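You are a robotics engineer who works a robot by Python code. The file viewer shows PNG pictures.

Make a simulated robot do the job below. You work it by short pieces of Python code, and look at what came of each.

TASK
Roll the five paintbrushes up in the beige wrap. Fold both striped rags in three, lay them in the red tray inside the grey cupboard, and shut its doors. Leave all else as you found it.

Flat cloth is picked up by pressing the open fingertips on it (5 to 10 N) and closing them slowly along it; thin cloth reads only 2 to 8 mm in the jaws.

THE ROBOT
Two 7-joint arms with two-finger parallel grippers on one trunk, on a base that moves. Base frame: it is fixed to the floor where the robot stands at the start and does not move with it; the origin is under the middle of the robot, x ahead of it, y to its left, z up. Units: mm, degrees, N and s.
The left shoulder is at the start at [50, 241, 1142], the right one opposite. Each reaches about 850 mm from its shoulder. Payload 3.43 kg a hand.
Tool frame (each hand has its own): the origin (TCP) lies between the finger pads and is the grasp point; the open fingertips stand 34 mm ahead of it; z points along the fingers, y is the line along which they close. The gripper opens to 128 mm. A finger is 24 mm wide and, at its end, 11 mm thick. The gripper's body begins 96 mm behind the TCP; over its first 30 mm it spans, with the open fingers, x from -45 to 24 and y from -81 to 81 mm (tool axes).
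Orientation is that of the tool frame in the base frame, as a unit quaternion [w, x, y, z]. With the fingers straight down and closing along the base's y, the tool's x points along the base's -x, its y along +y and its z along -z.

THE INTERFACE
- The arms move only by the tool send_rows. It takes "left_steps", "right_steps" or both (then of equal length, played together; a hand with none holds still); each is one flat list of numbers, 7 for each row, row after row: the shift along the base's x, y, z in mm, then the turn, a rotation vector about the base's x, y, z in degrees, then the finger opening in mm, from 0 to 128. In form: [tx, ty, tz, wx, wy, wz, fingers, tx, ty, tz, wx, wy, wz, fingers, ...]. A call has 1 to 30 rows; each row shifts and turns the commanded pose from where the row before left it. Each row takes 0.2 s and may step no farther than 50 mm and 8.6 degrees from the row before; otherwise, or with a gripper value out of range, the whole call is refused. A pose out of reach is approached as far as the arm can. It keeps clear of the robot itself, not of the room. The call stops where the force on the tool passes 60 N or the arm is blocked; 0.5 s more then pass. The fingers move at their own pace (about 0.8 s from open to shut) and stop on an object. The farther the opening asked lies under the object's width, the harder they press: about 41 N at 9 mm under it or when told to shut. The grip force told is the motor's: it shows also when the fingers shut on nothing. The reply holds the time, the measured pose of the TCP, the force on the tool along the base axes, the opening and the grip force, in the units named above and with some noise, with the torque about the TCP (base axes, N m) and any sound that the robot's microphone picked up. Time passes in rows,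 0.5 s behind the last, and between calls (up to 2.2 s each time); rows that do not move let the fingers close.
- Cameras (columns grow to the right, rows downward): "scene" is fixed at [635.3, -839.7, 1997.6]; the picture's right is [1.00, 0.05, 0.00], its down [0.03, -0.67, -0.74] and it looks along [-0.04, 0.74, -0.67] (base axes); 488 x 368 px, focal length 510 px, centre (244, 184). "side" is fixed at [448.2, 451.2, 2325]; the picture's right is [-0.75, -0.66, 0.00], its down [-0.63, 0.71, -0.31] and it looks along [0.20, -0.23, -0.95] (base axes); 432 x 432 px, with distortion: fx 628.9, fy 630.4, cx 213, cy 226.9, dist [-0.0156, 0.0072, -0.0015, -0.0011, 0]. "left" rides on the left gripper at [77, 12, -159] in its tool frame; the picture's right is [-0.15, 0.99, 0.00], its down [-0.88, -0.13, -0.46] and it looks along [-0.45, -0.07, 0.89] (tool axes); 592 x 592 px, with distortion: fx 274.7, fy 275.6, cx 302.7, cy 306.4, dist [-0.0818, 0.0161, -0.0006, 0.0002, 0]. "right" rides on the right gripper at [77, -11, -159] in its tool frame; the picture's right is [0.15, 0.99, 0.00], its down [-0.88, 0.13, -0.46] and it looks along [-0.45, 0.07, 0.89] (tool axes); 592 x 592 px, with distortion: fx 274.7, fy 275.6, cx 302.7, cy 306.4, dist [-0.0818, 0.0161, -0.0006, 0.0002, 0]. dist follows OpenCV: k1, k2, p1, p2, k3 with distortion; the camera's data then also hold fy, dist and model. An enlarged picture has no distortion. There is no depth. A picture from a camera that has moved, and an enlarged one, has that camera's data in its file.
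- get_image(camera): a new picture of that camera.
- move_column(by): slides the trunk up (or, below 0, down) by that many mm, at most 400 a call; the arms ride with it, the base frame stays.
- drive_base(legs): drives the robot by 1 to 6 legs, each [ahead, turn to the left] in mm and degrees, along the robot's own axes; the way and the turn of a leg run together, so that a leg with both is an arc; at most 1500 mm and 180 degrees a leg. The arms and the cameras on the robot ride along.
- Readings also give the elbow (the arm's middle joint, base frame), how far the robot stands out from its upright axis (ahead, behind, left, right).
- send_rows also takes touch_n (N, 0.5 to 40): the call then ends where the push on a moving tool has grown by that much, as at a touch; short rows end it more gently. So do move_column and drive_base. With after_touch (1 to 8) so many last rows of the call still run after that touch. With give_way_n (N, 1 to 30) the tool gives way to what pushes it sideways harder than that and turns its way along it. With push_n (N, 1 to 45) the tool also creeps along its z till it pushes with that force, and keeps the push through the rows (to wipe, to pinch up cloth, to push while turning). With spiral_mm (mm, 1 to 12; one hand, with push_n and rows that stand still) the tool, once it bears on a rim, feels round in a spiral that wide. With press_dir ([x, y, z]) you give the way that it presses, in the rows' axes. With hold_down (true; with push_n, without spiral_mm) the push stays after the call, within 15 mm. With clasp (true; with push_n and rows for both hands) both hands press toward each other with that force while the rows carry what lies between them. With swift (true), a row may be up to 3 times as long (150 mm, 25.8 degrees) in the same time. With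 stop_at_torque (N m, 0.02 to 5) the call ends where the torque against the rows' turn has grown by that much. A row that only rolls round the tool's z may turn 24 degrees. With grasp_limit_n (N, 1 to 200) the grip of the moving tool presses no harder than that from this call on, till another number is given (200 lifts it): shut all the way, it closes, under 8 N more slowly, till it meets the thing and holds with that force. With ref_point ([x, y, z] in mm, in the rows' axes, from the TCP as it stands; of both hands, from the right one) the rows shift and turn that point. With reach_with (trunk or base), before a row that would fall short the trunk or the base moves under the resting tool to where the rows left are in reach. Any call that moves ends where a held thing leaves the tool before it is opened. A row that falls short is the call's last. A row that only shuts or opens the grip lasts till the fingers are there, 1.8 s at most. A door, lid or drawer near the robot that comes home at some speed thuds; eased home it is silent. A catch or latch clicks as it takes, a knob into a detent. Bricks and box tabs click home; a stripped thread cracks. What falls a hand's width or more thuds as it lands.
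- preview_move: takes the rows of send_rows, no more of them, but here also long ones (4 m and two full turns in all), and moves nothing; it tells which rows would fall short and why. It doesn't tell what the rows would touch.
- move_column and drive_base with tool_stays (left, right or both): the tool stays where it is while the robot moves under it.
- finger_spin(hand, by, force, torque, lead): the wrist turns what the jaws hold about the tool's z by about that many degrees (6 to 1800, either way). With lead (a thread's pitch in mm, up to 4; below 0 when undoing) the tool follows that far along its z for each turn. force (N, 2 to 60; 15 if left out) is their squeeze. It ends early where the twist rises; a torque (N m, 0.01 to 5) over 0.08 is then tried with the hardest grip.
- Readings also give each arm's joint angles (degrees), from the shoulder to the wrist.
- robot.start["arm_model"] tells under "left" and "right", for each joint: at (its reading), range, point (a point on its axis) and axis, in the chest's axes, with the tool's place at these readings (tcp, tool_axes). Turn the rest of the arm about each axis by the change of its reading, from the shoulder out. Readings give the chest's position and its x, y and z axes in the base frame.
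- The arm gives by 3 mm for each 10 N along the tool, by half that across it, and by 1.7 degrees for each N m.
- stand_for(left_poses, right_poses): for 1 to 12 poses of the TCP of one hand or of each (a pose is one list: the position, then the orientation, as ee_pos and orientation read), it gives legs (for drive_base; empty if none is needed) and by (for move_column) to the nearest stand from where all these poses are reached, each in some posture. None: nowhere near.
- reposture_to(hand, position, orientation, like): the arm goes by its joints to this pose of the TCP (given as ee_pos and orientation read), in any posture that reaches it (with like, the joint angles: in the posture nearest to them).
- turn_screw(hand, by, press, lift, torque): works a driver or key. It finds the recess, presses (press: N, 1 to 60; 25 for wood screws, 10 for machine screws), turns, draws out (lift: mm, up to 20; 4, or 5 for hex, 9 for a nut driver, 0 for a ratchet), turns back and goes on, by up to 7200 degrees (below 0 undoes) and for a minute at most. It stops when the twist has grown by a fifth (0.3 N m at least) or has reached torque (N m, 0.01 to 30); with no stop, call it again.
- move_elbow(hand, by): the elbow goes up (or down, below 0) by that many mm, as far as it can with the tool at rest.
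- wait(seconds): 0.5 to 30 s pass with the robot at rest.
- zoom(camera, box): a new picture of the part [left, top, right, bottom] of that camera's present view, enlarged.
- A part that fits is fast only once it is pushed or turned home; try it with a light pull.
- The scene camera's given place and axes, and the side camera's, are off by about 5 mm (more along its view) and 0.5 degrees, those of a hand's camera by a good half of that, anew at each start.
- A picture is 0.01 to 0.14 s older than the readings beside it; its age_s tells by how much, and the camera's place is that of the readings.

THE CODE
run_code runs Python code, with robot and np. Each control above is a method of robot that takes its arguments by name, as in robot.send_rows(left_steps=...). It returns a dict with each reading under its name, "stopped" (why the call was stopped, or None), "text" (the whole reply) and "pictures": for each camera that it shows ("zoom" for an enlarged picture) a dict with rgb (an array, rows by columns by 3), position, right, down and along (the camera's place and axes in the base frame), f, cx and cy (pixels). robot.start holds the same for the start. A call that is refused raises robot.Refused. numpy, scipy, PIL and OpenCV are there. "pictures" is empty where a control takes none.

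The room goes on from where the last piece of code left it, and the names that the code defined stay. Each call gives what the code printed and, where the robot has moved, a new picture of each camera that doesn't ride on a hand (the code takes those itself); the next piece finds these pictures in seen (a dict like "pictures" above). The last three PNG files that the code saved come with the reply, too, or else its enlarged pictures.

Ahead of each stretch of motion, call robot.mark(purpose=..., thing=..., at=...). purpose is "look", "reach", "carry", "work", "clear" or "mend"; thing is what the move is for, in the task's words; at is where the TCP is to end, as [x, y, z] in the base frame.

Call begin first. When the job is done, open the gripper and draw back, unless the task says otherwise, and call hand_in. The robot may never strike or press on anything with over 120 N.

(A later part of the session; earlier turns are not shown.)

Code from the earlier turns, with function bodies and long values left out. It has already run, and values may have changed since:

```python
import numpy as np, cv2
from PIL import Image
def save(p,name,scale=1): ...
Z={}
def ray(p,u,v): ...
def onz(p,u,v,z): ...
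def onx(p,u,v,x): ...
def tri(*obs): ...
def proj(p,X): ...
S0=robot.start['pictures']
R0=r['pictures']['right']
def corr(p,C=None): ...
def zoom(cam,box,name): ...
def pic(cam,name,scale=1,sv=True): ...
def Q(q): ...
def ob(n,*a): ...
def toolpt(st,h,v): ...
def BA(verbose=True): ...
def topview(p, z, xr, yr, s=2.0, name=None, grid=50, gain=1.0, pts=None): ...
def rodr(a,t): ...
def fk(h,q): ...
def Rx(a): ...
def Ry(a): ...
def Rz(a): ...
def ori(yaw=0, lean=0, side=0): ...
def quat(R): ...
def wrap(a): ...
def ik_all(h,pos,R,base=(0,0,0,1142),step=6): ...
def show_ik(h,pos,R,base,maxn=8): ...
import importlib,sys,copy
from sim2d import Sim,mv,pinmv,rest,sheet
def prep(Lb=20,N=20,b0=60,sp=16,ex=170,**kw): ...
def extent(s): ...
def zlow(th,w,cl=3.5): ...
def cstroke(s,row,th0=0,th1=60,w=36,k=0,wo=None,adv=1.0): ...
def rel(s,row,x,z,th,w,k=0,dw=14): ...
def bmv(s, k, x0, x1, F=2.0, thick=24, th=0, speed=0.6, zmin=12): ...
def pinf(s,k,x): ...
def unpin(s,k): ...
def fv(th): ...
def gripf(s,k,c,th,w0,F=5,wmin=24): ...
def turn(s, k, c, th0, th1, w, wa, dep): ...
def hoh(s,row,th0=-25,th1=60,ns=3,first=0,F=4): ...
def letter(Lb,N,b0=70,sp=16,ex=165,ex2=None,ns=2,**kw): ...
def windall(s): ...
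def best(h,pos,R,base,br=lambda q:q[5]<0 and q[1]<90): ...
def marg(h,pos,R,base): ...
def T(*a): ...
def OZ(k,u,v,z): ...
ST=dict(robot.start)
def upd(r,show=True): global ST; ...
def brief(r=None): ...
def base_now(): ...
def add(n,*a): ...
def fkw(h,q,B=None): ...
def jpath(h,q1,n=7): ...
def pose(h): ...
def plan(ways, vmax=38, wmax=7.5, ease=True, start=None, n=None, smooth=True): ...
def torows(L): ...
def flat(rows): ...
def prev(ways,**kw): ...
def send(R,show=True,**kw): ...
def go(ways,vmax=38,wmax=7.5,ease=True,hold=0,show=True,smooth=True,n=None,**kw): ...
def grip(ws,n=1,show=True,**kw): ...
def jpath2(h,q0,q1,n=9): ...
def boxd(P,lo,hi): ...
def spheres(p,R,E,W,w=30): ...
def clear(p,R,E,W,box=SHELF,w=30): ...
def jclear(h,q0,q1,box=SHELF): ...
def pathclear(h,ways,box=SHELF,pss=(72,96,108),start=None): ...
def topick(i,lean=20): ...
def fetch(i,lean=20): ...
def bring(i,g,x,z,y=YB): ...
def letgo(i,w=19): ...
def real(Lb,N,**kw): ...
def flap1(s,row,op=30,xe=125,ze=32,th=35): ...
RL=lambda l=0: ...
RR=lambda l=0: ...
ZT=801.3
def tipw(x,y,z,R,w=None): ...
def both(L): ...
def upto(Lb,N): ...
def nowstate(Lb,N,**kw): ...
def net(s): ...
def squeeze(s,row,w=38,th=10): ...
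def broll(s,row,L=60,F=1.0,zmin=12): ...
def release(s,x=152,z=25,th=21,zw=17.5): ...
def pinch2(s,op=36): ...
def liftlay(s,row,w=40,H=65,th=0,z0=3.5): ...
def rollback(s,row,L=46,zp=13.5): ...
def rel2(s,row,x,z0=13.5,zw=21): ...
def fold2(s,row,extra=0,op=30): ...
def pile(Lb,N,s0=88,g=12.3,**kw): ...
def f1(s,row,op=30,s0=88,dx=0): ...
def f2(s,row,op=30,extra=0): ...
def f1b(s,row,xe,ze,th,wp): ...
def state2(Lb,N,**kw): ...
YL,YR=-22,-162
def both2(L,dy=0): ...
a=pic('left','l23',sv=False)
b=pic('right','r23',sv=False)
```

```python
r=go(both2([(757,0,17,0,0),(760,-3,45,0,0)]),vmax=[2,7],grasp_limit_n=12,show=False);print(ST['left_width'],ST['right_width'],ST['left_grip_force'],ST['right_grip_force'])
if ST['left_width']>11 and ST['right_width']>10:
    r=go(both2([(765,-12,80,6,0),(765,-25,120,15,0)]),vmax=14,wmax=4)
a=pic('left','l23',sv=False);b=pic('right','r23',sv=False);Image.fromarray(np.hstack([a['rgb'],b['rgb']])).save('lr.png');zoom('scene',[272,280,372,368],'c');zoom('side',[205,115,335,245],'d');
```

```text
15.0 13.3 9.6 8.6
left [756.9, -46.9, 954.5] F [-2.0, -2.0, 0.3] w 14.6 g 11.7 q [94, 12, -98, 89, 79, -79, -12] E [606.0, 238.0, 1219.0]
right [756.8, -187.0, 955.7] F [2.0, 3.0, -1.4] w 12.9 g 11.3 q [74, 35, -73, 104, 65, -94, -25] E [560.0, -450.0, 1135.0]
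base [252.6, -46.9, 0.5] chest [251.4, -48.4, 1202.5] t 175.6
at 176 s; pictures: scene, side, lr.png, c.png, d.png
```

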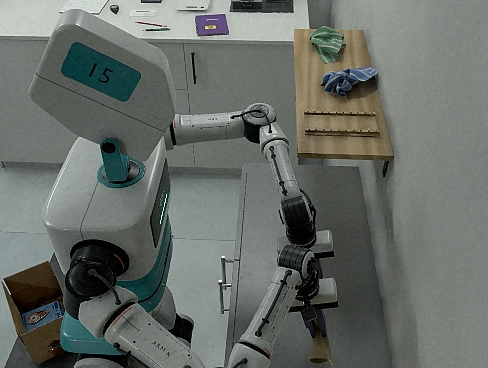

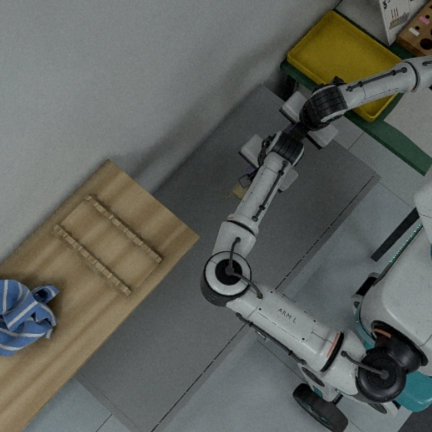

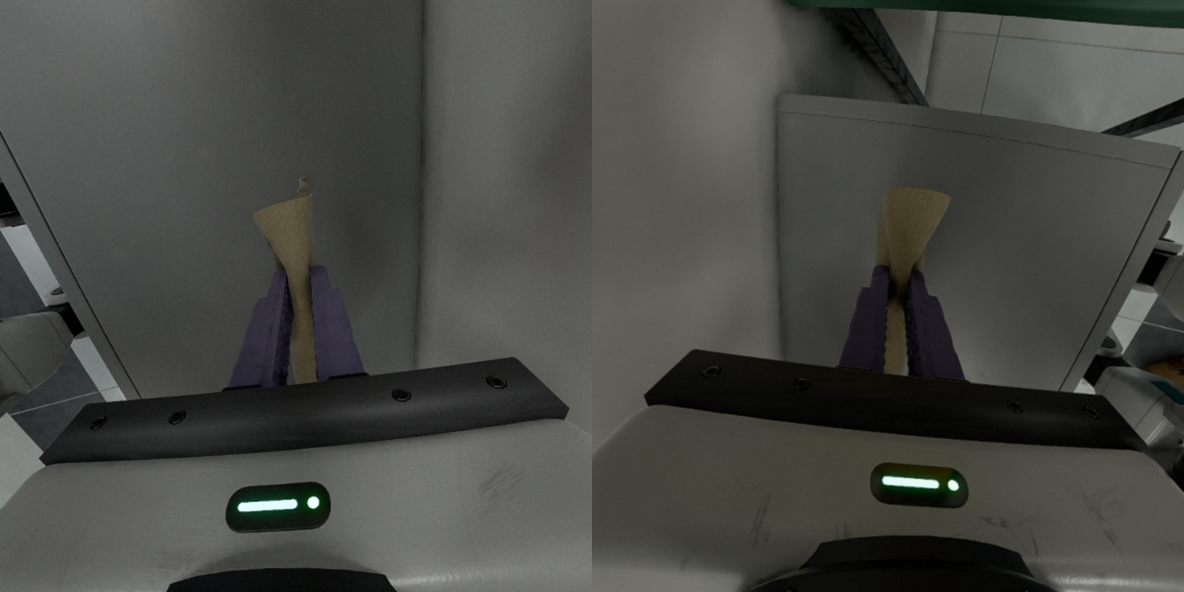

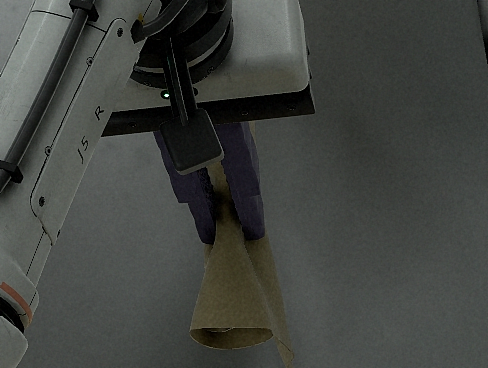

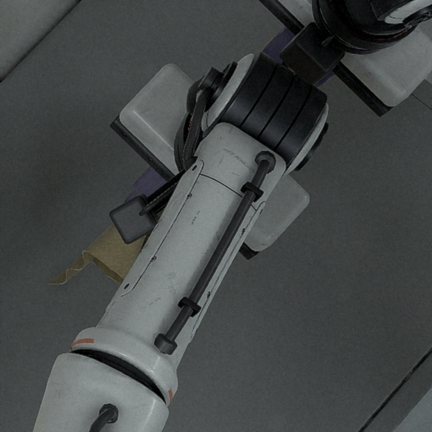

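```python
zoom('scene',[300,335,344,368],'c');save(Z['c'],'c.png',1.6);zoom('side',[210,160,270,220],'d');zoom('left',[240,160,340,260],'a');
```

```text
at 176 s; pictures: c.png, d.png, a.png
```

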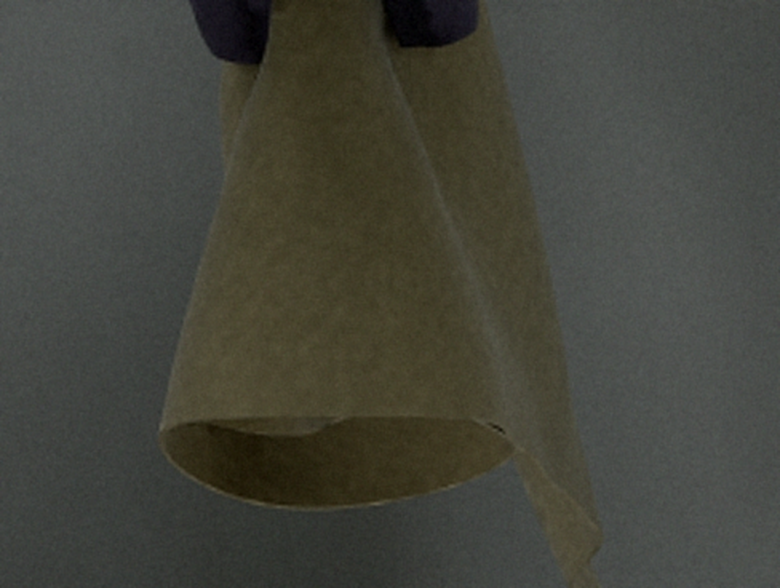

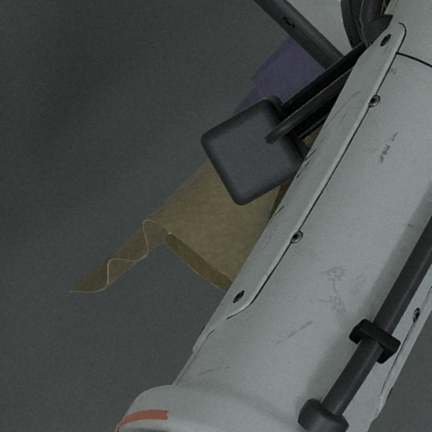

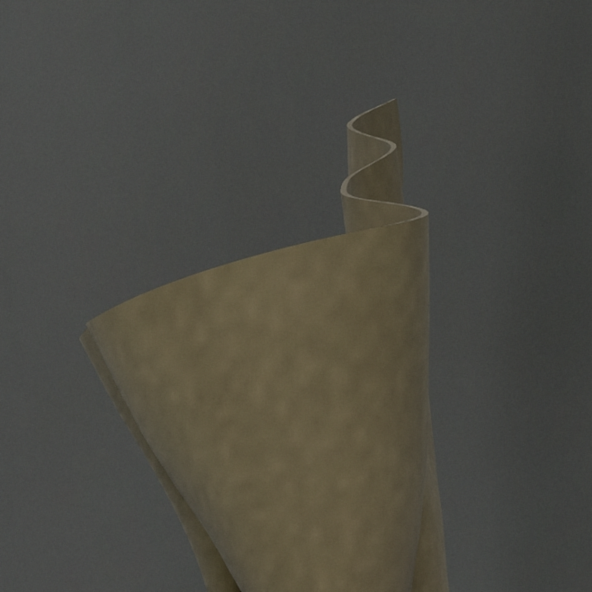

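```python
print('tail bottom',T(('d',70,291),('a',395,99)));print('tail top',T(('d',147,220),('a',427,213)))
print('tip L',toolpt(ST,'left',[0,0,34]),'tip R',toolpt(ST,'right',[0,0,34]))
yend=-255
for u,v in((160,432),(330,508),(520,450),(340,415)):
    o,d=ray(corr(Z['c']),u/1.6,v/1.6);print(np.round(o+d*(yend-o[1])/d[1],1))
```

```text
tail bottom (array([802.3,  22.1, 843.6]), [0.6, 0.6])
tail top (array([777.6,  13.8, 937.5]), [0.2, 0.2])
tip L [765.7 -46.9 921.7] tip R [ 765.7 -187.1  922.9]
[ 738.7 -255.   924.6]
[ 761.8 -255.   907.5]
[ 784.3 -255.   924.7]
[ 760.9 -255.   931.2]
at 176 s; pictures: none, as the robot has not moved
```

```python
from scipy.spatial import ConvexHull
def teardrop(Lb,N,H=120,**kw):
    s=Sim(L=287,Lb=Lb,N=N,R=6,r=0.9,**kw);D=np.array([(0,6),(-6.1,-7),(6.1,-7),(-6.1,-19.2),(6.1,-19.2)])+[0,H]
    def hull(r):
        a=np.radians(np.arange(0,360,5));P=np.concatenate([d+r*np.c_[np.cos(a),np.sin(a)] for d in D]);P=P[ConvexHull(P).vertices]
        an=(np.arctan2(P[:,1]-H+5,P[:,0]))%(2*np.pi);o=np.argsort(an);return an[o],P[o]
    a1,P1=hull(8.2);a2,P2=hull(10.4)
    path=np.r_[P1[a1>np.radians(5)][a1[a1>np.radians(5)]<np.radians(250)],(P1[a1>=np.radians(250)]),P2[(a2>np.radians(5))&(a2<np.radians(185))],[[-17,H-30],[-18,H-200]]]
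    l=np.r_[0,np.cumsum(np.linalg.norm(np.diff(path,axis=0),axis=1))];ss=np.arange(s.n)*s.h
    s.x[:2*s.n]=np.c_[np.interp(ss,l,path[:,0]),np.interp(ss,l,path[:,1])].ravel();s.x[2*s.n:2*s.n+10]=D.ravel()
    s.kf=1.2;s.hand(0,(0,H),0,26);s.tele(0);g=s.g.copy();s.g=g*0
    mv(s,0,[(0,H,0,26),(0,H,0,12)],speed=.4);s.g=g;rest(s,40);return s
rows=[]
for Lb,N,mc in((10,26,.7),(14,24,.9),(12,29,.5)):
    s0=teardrop(Lb,N,mu_t=.6,mu_b=1.0,mu_c=mc);zb=s0.cloth()[-1,1];h0=120-zb;print(h0,net(s0))
    mv(s0,0,[(0,120,0,12),(-8,h0+2,0,12),(-50,h0*.62,0,12),(-95,30,5,12)],speed=1);r0=[s0.draw('lay'+str(net(s0)))]
    for arc in([(-85,31,25,12),(-68,27,45,12),(-52,19,58,12)],[(-82,31,25,12),(-60,27,45,12),(-35,19,58,12)]):
        s=copy.deepcopy(s0);row=list(r0);mv(s,0,[(-95,30,5,12)]+arc[:2]);row.append(s.draw());mv(s,0,arc[1:]);row.append(s.draw())
        x,z,th,w=arc[-1];mv(s,0,[arc[-1],(x+4,z+4,th-3,26)]);row.append(s.draw());mv(s,0,[(x+4,z+4,th-3,26),(x+45,z+12,th-8,26)]);s.away(0);rest(s,30);row.append(s.draw(str(net(s))));rows.append(row)
Image.fromarray(sheet(rows)).save('sim.png')
```

```text
116.87834500953397 (585, 585, 35)
119.10204979009528 (582, 582, 36)
117.79910518412609 (575, 575, 34)
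at 176 s; pictures: sim.png
```

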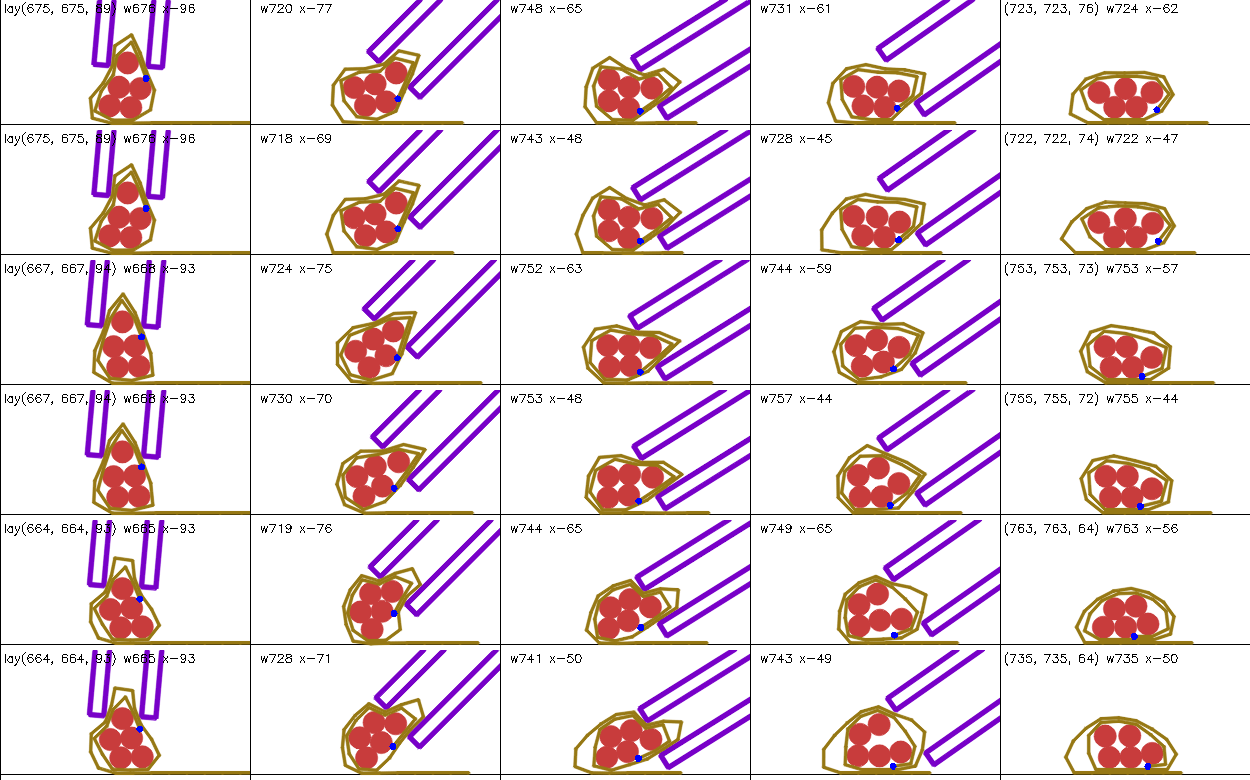

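```python
W=both2([(748,-35,104,3,0),(752,-42,89,0,0),(785,-46,82,0,0),(820,-48,63,5,0),(846,-48,40,10,0),(855,-48,29,12,0)]);prev(W)
r=go(W,vmax=[14,10,11,11,11,7],wmax=4)
a=pic('left','l24',sv=False);b=pic('right','r24',sv=False);Image.fromarray(np.hstack([a['rgb'],b['rgb']])).save('lr.png');zoom('side',[195,140,275,220],'d');
```

```text
preview 7 rows: every row is in reach
left [847.6, -69.9, 862.9] F [-3.0, -2.4, 0.7] w 14.6 g 11.3 q [83, -5, -101, 47, 81, -71, -35] E [604.0, 150.0, 1158.0]
right [847.9, -209.8, 865.0] F [1.4, 2.1, 0.9] w 12.9 g 11.3 q [70, 27, -76, 73, 63, -81, -44] E [574.0, -408.0, 1107.0]
base [252.6, -46.9, 0.5] chest [251.3, -48.3, 1201.2] t 179.8
at 180 s; pictures: scene, side, lr.png, d.png
```

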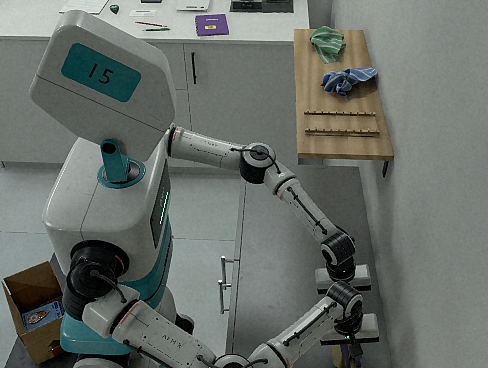

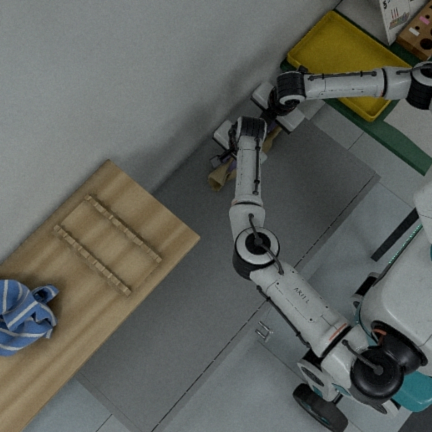

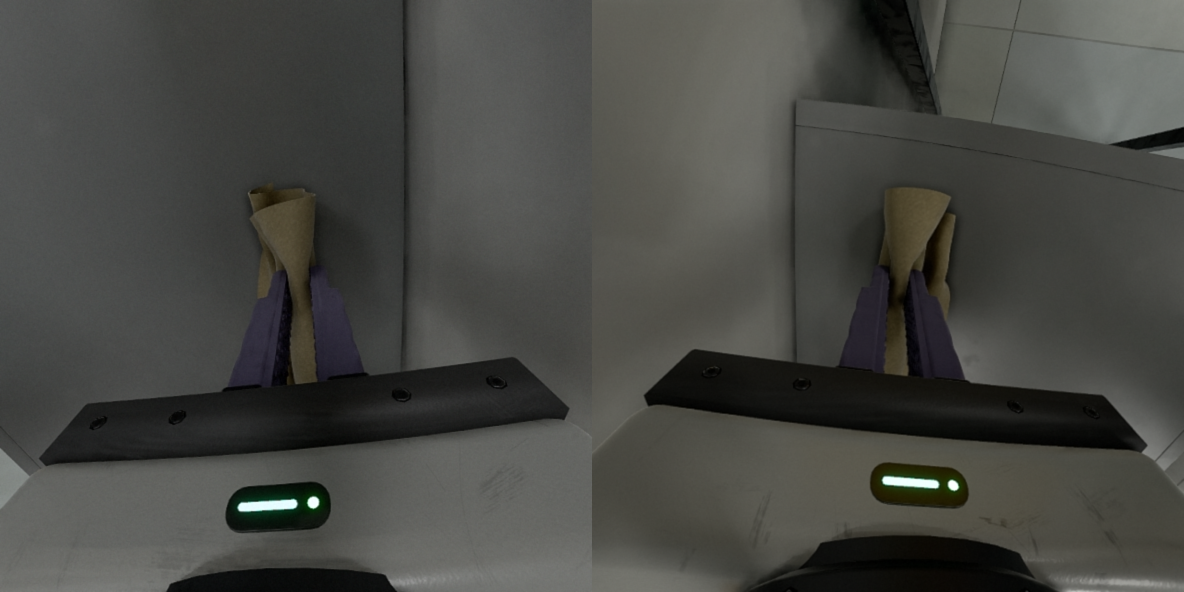

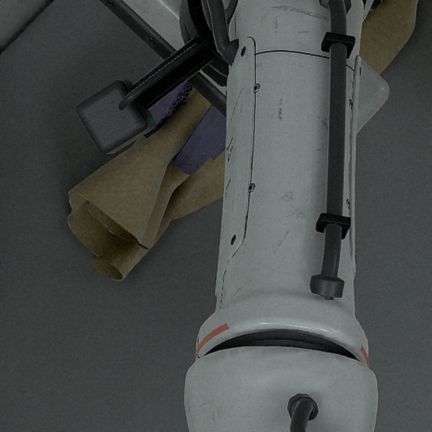

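```python
zoom('left',[225,170,335,310],'a');zoom('right',[280,175,390,335],'b');zoom('side',[200,165,240,205],'d');
```

```text
at 180 s; pictures: a.png, b.png, d.png
```

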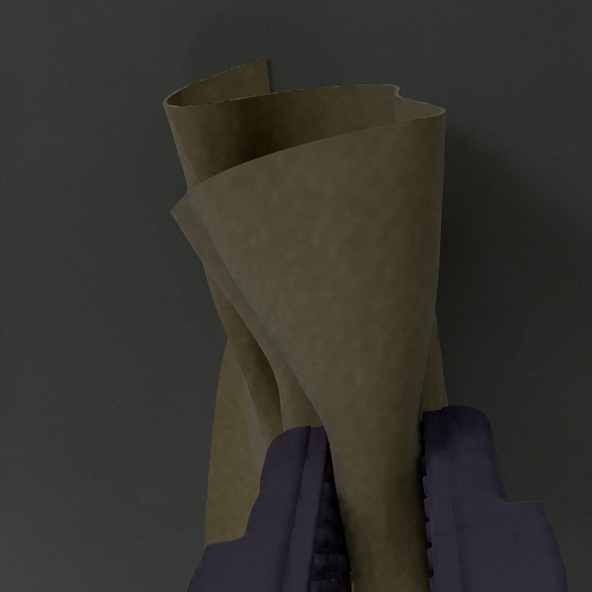

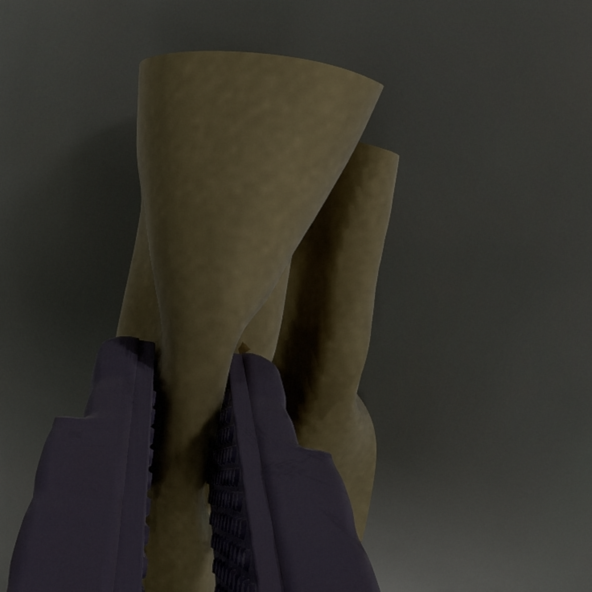

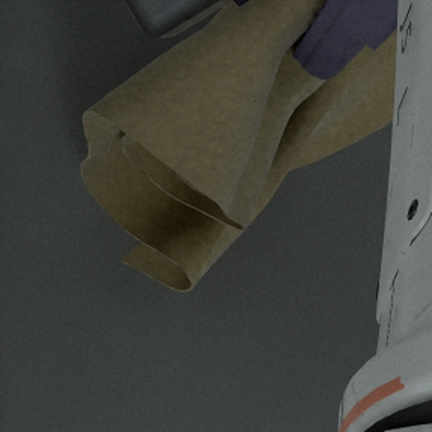

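```python
W=both2([(868,-48,42,16,0),(886,-48,42,22,0),(898,-48,33,26,0)]);prev(W)
r=go(W,vmax=9,wmax=4)
zoom('left',[205,160,335,310],'a');zoom('right',[280,175,410,335],'b');zoom('side',[185,152,235,202],'d');
```

```text
preview 3 rows: every row is in reach
left [882.8, -70.5, 865.3] F [-2.6, -1.3, -0.3] w 14.6 g 11.6 q [84, -3, -106, 54, 70, -61, -24] E [605.0, 159.0, 1162.0]
right [882.5, -210.3, 866.1] F [1.7, 0.9, 1.4] w 12.9 g 11.8 q [68, 29, -77, 78, 50, -70, -38] E [565.0, -421.0, 1099.0]
base [252.6, -46.9, 0.5] chest [251.3, -48.4, 1201.8] t 181.6
at 182 s; pictures: scene, side, a.png, b.png, d.png
```

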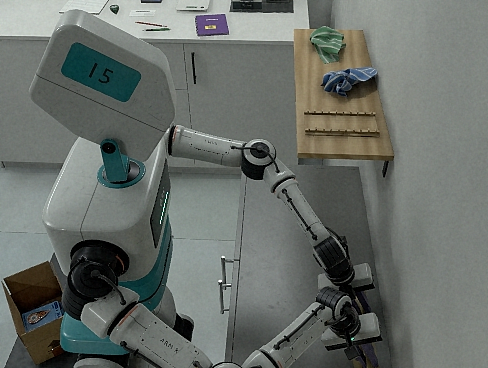

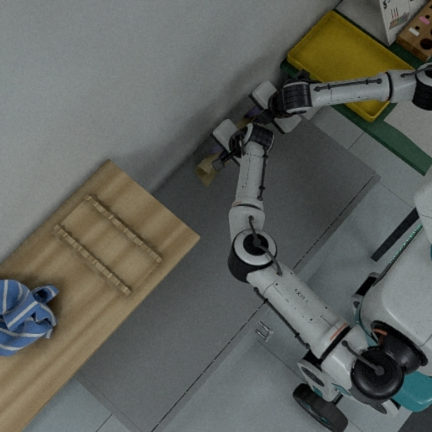

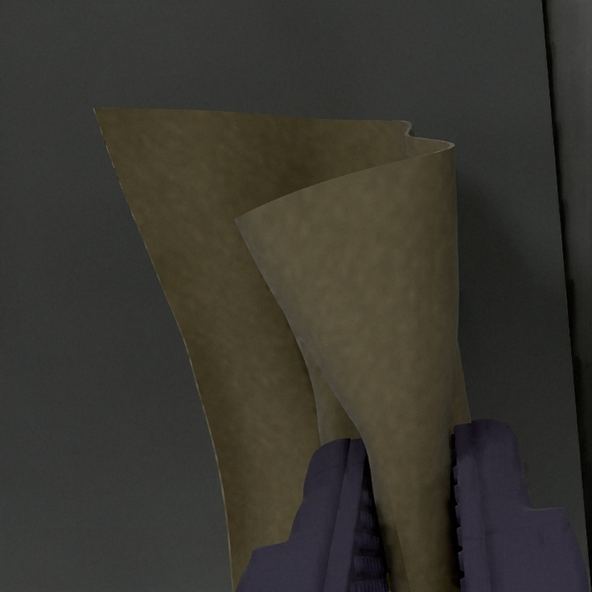

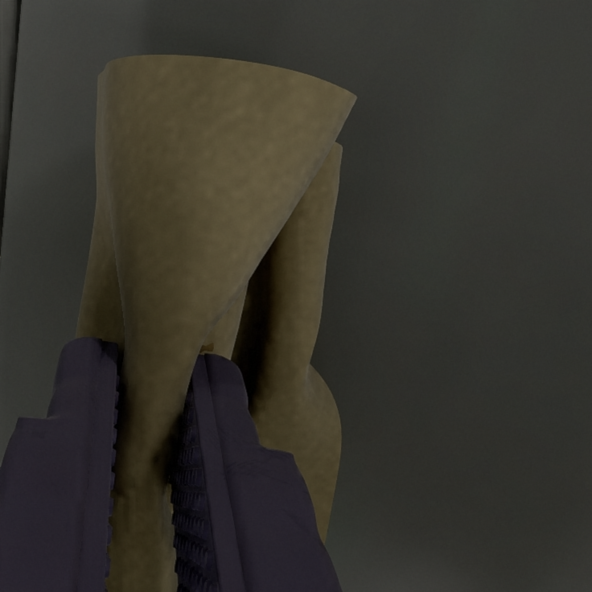

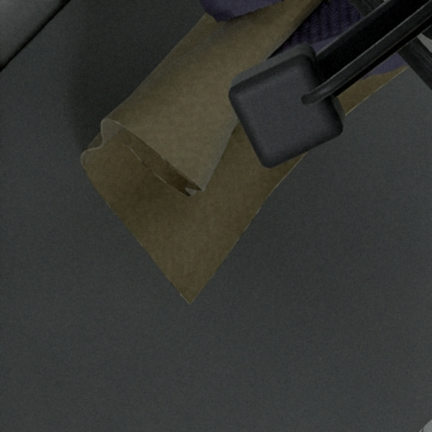

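```python
print('tail end',OZ('a',94,108,802),OZ('a',228,500,802),OZ('d',190,304,802),'right fold',OZ('b',342,146,805),OZ('b',342,440,805))
W=both2([(893,-48,29,32,0),(874,-48,26,47,0),(856,-48,19,58,0)]);prev(W)
r=go(W,vmax=7,wmax=4)
zoom('left',[205,160,355,310],'a');zoom('right',[260,175,410,335],'b');zoom('side',[190,155,240,205],'d');
```

```text
tail end [860.9   3.8 802. ] [866.9 -73.9 802. ] [862.1   4.3 802. ] right fold [ 877.3 -263.8  805. ] [ 862.5 -203.1  805. ]
preview 6 rows: every row is in reach
left [826.8, -70.2, 838.2] F [-3.6, -2.4, 0.3] w 14.6 g 11.5 q [79, 0, -123, 83, 18, -72, 30] E [601.0, 177.0, 1131.0]
right [827.5, -210.1, 839.6] F [3.9, -0.4, 1.6] w 12.9 g 11.3 q [49, 40, -84, 103, -6, -63, -2] E [494.9, -471.0, 1040.0]
base [252.6, -46.9, 0.5] chest [251.2, -48.5, 1203.0] t 187.4
at 188 s; pictures: scene, side, a.png, b.png, d.png
```

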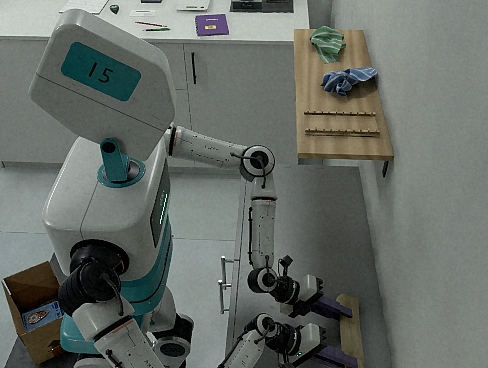

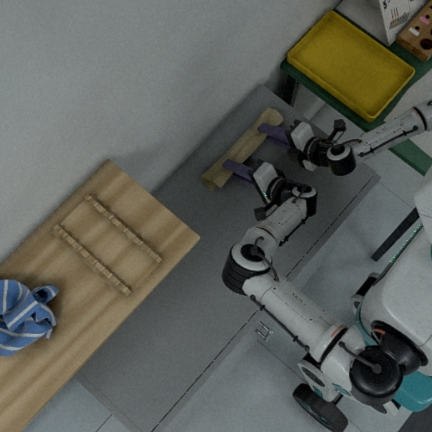

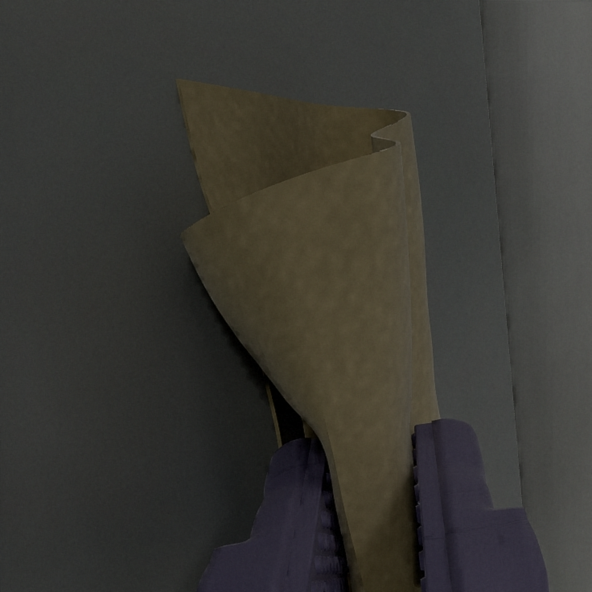

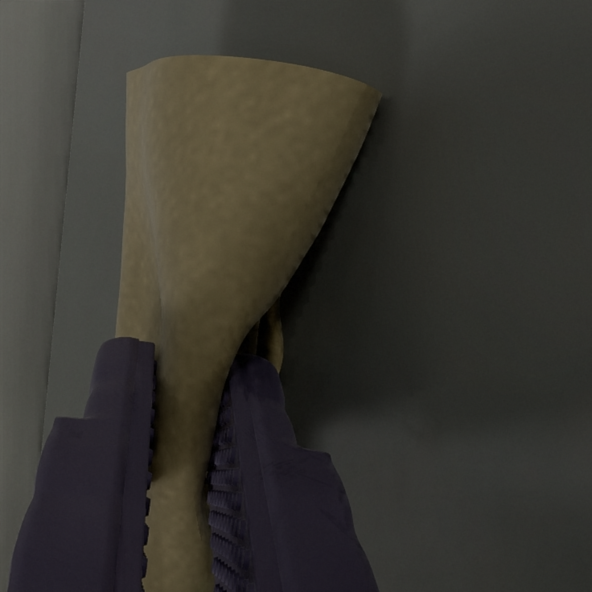

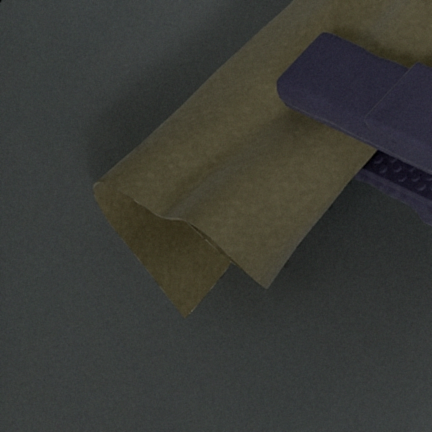

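```python
robot.mark(purpose='clear',thing='beige wrap',at=[730,-60,900])
r=go(both2([(854,-48,23,56,26)]),vmax=4,wmax=3,ease=False,n=1,hold=2,show=False,grasp_limit_n=200)
r=go(both2([(836,-48,24,54,26),(800,-45,36,46,26),(750,-40,75,28,26)]),vmax=[7,14,24],wmax=5)
a=pic('left','l25',sv=False);b=pic('right','r25',sv=False);Image.fromarray(np.hstack([a['rgb'],b['rgb']])).save('lr.png');zoom('side',[190,95,300,205],'d');zoom('scene',[315,288,395,368],'c');
```

```text
left [733.1, -62.4, 906.7] F [-1.5, -0.5, 0.9] w 25.8 g 0.1 q [92, 9, -106, 101, 60, -76, 8] E [608.0, 226.0, 1199.0]
right [733.1, -201.7, 907.9] F [2.9, -0.9, 0.0] w 25.8 g 0.0 q [63, 43, -75, 120, 44, -88, -17] E [522.0, -483.0, 1091.0]
base [252.6, -46.9, 0.5] chest [251.2, -48.4, 1196.4] t 191.5
at 191 s; pictures: scene, side, lr.png, d.png, c.png
```

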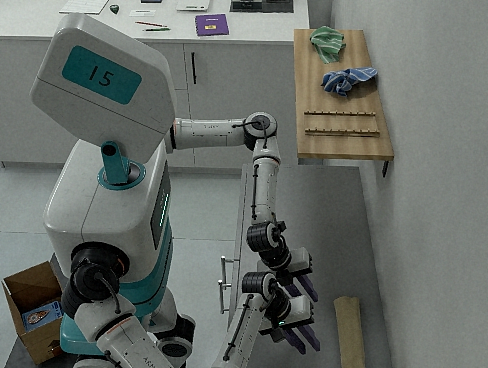

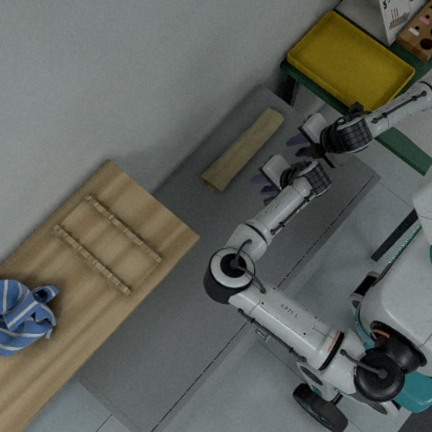

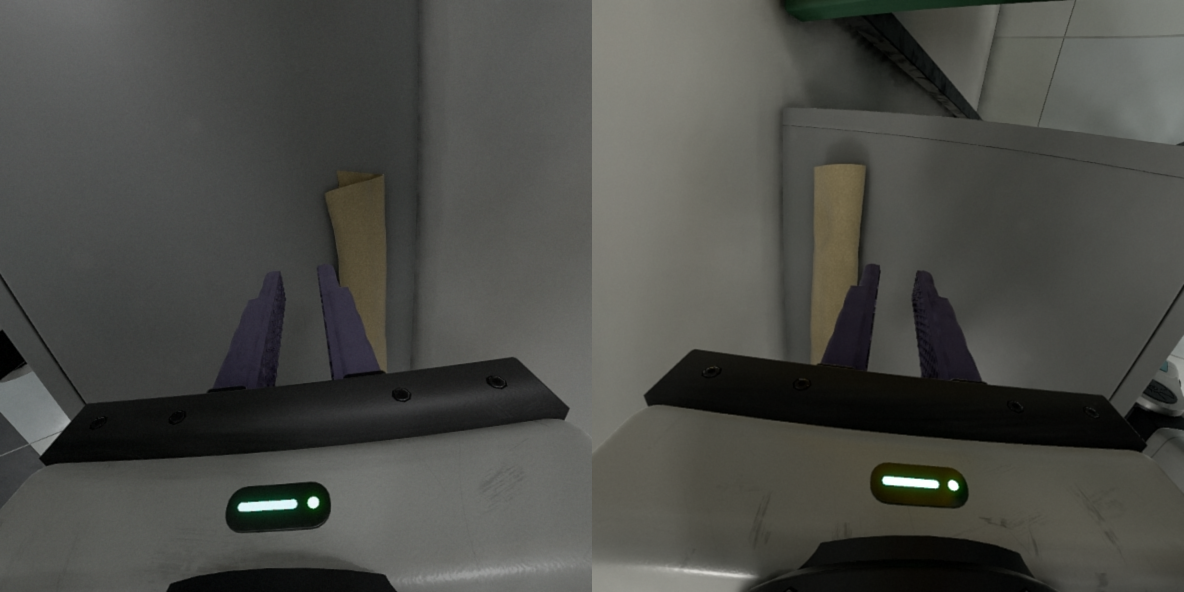

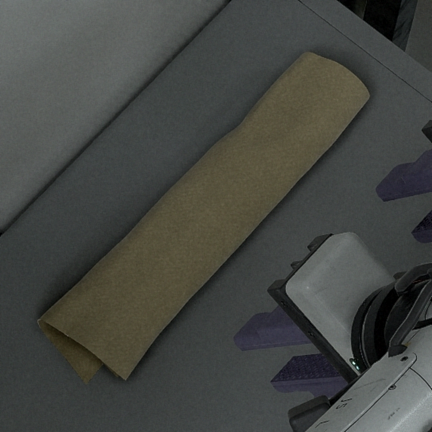

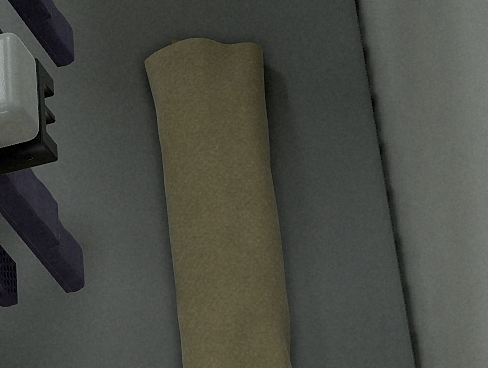

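```python
print(OZ('c',166,200,812),OZ('c',276,200,812),OZ('c',179,330,812),OZ('c',288,330,812))
print(OZ('d',125,380,812),OZ('d',38,320,812),OZ('d',369,97,812),OZ('d',305,53,812),OZ('d',86,385,802))
zoom('side',[195,168,231,204],'d');zoom('left',[315,160,395,240],'a');
```

```text
[ 828. -111.  812.] [ 890.3 -107.6  812. ] [ 829.  -190.5  812. ] [ 888.  -187.2  812. ]
[821.9  -8.7 812. ] [893.4  -2.4 812. ] [ 834.3 -276.3  812. ] [ 888.9 -273.   812. ] [841.4   8.1 802. ]
at 191 s; pictures: d.png, a.png
```

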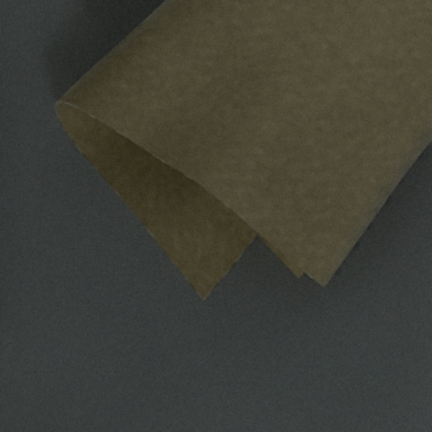

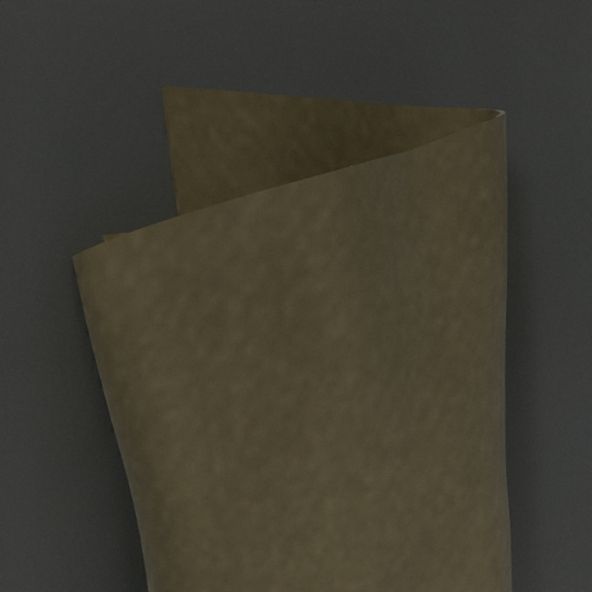

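```python
zoom('scene',[316,58,384,106],'bs');zoom('side',[0,274,76,358],'bd');zoom('scene',[300,22,356,68],'gs')
for n in('bs','bd','gs'):save(Z[n],n+'.png',2)
```

```text
at 191 s; pictures: bs.png, bd.png, gs.png
```

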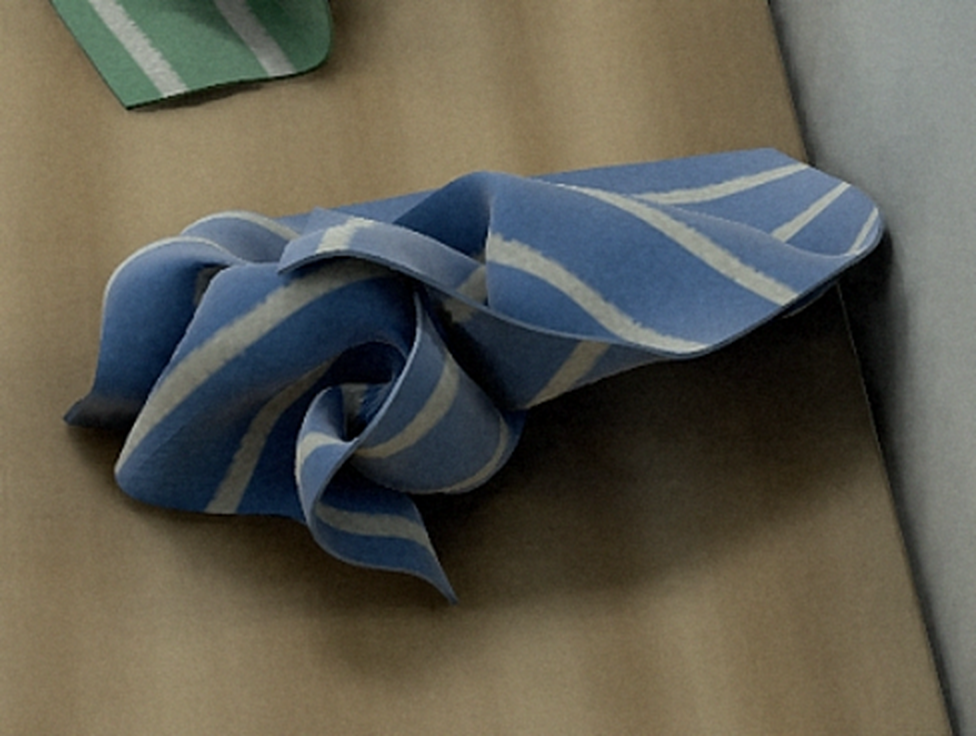

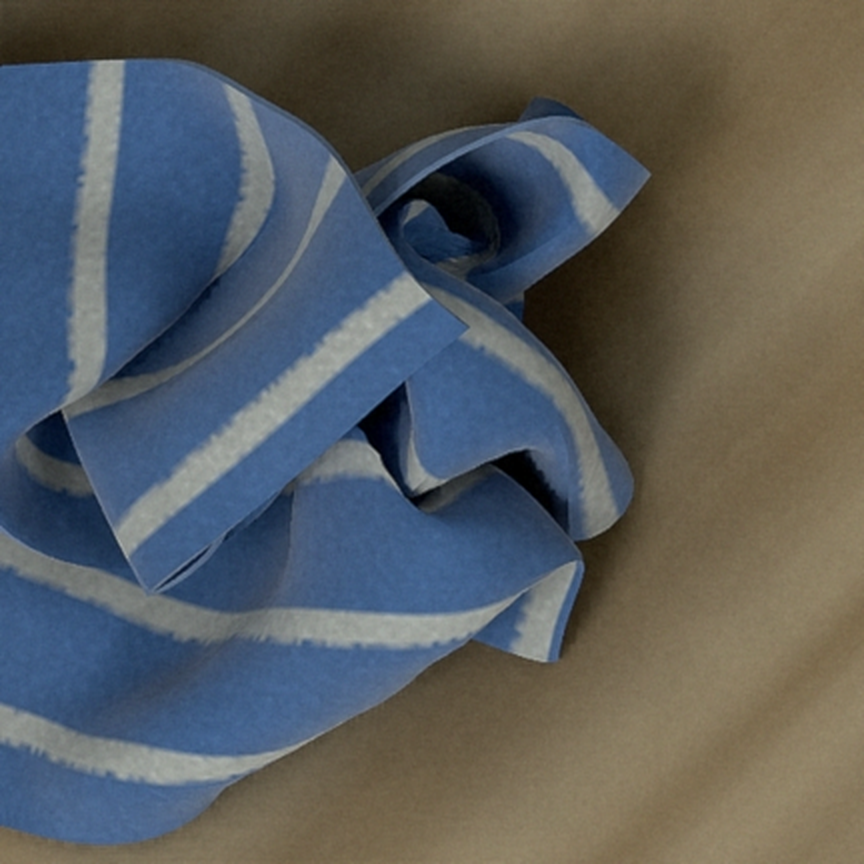

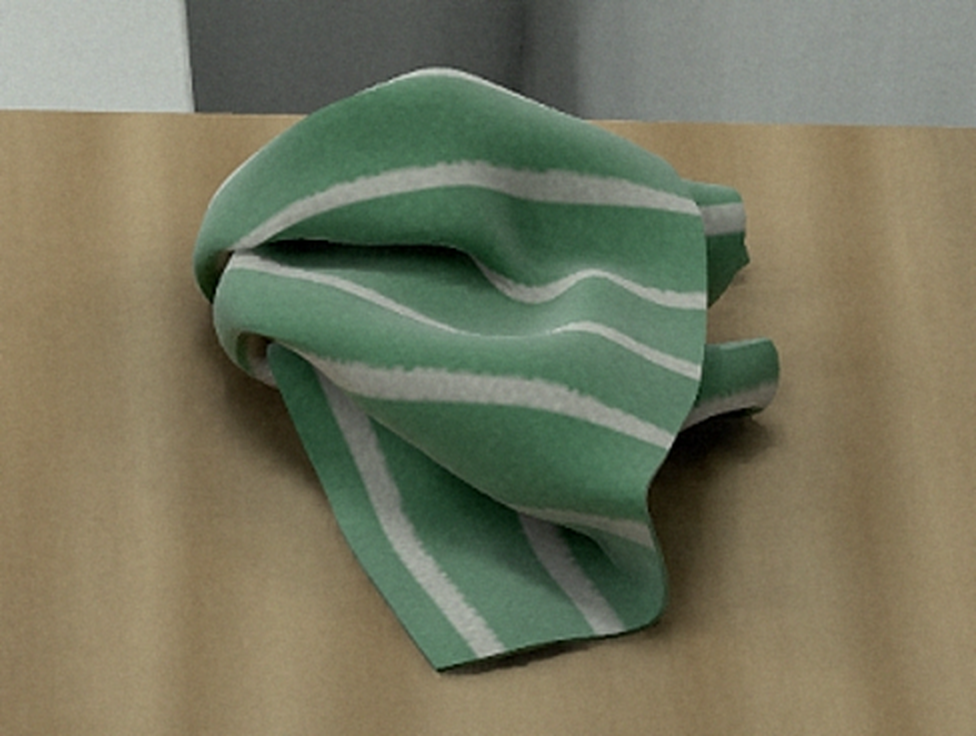

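```python
def T2(a,u1,v1,b,u2,v2,s=2): return T((a,u1/s,v1/s),(b,u2/s,v2/s))
print('top corner',T2('bs',279,272,'bd',468,327))
print('front corner',T2('bs',457,603,'bd',650,174))
print('left corner',T2('bs',65,419,'bd',560,660))
print('fold pt',T2('bs',316,208,'bd',150,595))
print('stripe1 end',T2('bs',322,254,'bd',422,288))
print('stripe2 end',T2('bs',470,292,'bd',340,165))
print('stripe3 end',T2('bs',685,352,'bd',235,88))
print('stripe4 end',T2('bs',790,300,'bd',108,60))
print('peak',T2('bs',490,235,'bd',65,410))
print('fold nose',T2('bs',117,475,'bd',632,500))
print('green corner',OZ('gs',440/2,670/2,1161),OZ('gs',655/2,622/2,1162),OZ('gs',490/2,655/2,1161),OZ('gs',610/2,632/2,1161),OZ('gs',340/2,525/2,1162))
```

```text
top corner (array([ 819.2,  493.4, 1215.5]), [0.0, 0.0])
front corner (array([ 847.1,  453.8, 1158.3]), [12.4, 12.4])
left corner (array([ 782. ,  526.3, 1159.2]), [0.4, 0.4])
fold pt (array([ 835.1,  564.4, 1189.7]), [0.1, 0.1])
stripe1 end (array([ 828.1,  493.8, 1219.9]), [0.6, 0.6])
stripe2 end (array([ 857.5,  488.5, 1214.7]), [0.3, 0.3])
stripe3 end (array([ 896.7,  492.1, 1196.8]), [7.9, 7.9])
stripe4 end (array([ 917.1,  503.6, 1202.1]), [9.5, 9.5])
peak (array([ 870.4,  552. , 1191.2]), [0.5, 0.5])
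fold nose (array([ 791.4,  497.4, 1163.8]), [0.0, 0.0])
green corner [ 803.4  656.7 1161. ] [ 848.2  676.5 1162. ] [ 813.9  663.3 1161. ] [ 839.   673.8 1161. ] [ 785.8  714.3 1162. ]
at 191 s; pictures: none, as the robot has not moved
```

```python
print(ST['stands out'],ST['trunk travel left (down, up)'])
im=cv2.resize(R0['rgb'][60:190,220:410],None,fx=5,fy=5,interpolation=cv2.INTER_CUBIC);Image.fromarray(im).save('a.png')
im=cv2.resize(S0['scene']['rgb'][230:368,0:160],None,fx=5,fy=5,interpolation=cv2.INTER_CUBIC);Image.fromarray(im).save('b.png')
zoom('scene',[0,230,210,368],'c');save(Z['c'],'c.png',1.8)
```

```text
[520.0, 280.0, 330.0, 500.0] [-368.0, 33.0]
at 191 s; pictures: a.png, b.png, c.png
```

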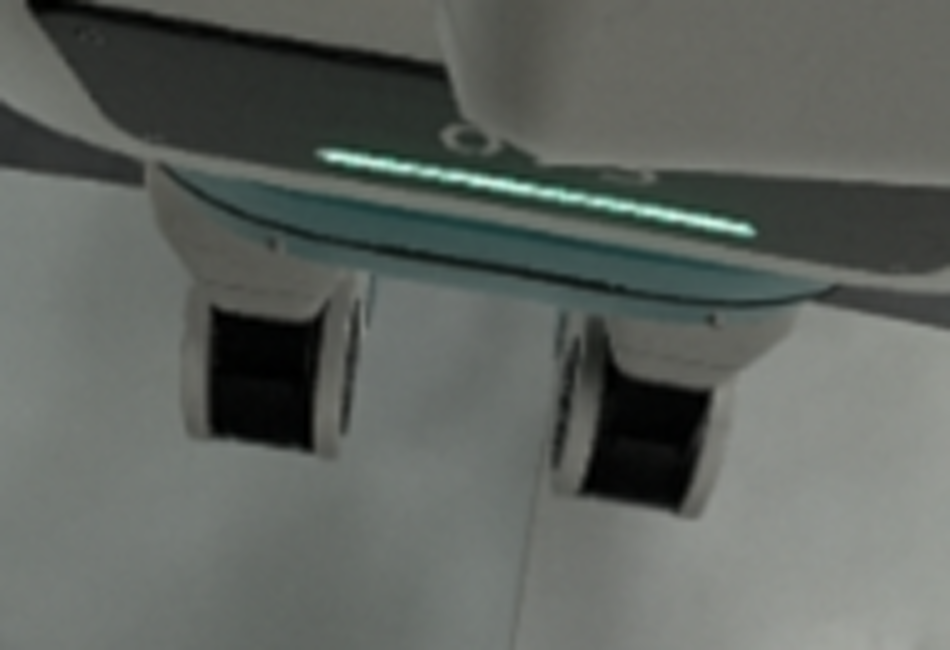

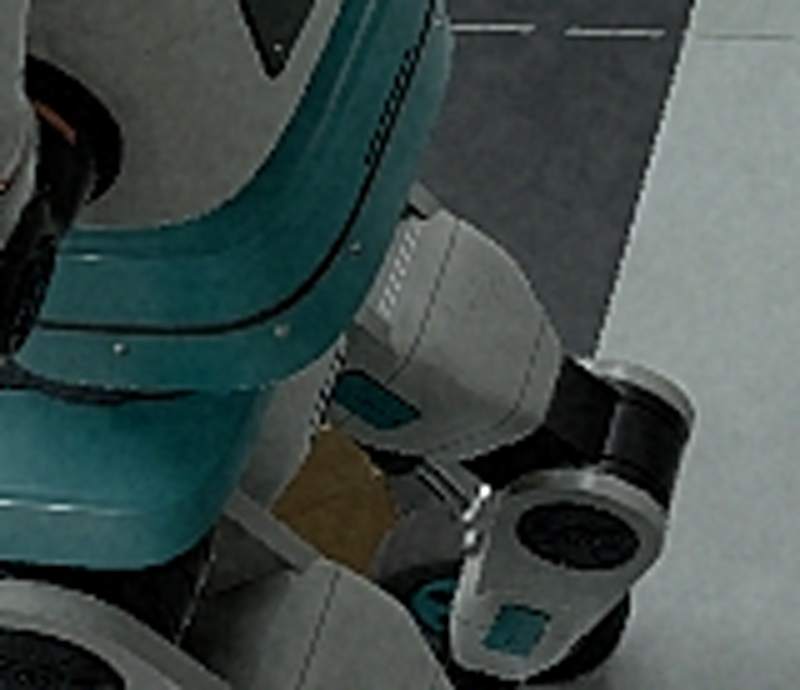

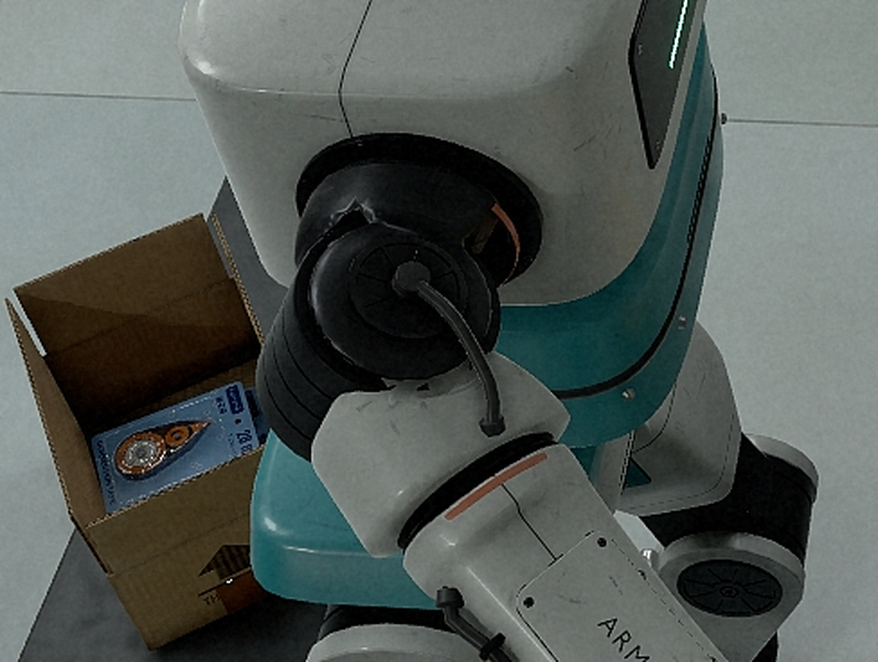

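```python
print('knee L outer',tri((corr(Z['z8']),354,377),(corr(R0),220+698/5,60+516/5)))
print('knee L inner',tri((corr(Z['z8']),283,387),(corr(R0),220+560/5,60+492/5)))
print('knee R inner',tri((corr(Z['z8']),186,403),(corr(R0),220+330/5,60+458/5)))
print('knee R outer',tri((corr(Z['z8']),108,416),(corr(R0),220+192/5,60+437/5)))
print('knee hub inner L',tri((corr(S0['scene']),578/5,230+535/5),(corr(R0),220+572/5,60+395/5)))
print('belly screw',tri((corr(S0['scene']),436/5,230+22/5),(corr(R0),220+712/5,60+318/5)))
print('wheel',OZ('z8',393,322,100),OZ('z8',362,175,150),OZ('z8',398,260,100))
print('box floor corner',OZ('c',152/1.8,648/1.8,0),OZ('z8',411,178,0),OZ('z8',535,20,0),OZ('z8',330,70,0))
for z in(200,250,300,350):print(z,OZ('c',85/1.8,530/1.8,z),OZ('c',203/1.8,214/1.8,z),OZ('z8',389,113,z))
print('floor lines',OZ('z8',396,585,0),OZ('z12',521,343,0))
```

```text
knee L outer (array([177.1, 182. , 406.2]), [0.9, 0.9])
knee L inner (array([176.8,  80. , 418. ]), [0.0, 0.0])
knee R inner (array([173.9, -85.4, 373.7]), [2.8, 2.8])
knee R outer (array([ 178.2, -178.1,  430.8]), [1.0, 1.0])
knee hub inner L (array([114.8,  79.4, 398.3]), [1.8, 1.8])
belly screw (array([137.9,  74.1, 944.1]), [1.3, 1.3])
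wheel [ 71.8 214.2 100. ] [-115.9  214.2  150. ] [-13.9 242.5 100. ]
box floor corner [-313.5  164.6    0. ] [-147.   280.5    0. ] [-310.   522.3    0. ] [-300.7  174.2    0. ]
200 [-324.8  176.9  200. ] [-342.4  555.2  200. ] [-162.1  277.3  200. ]
250 [-298.1  148.5  250. ] [-315.3  516.3  250. ] [-143.9  281.4  250. ]
300 [-271.5  120.1  300. ] [-288.2  477.4  300. ] [-125.6  285.6  300. ]
350 [-244.9   91.8  350. ] [-261.1  438.6  350. ] [-107.4  289.7  350. ]
floor lines [547.5  97.3  -0. ] [756.5 896.2   0. ]
at 191 s; pictures: none, as the robot has not moved
```

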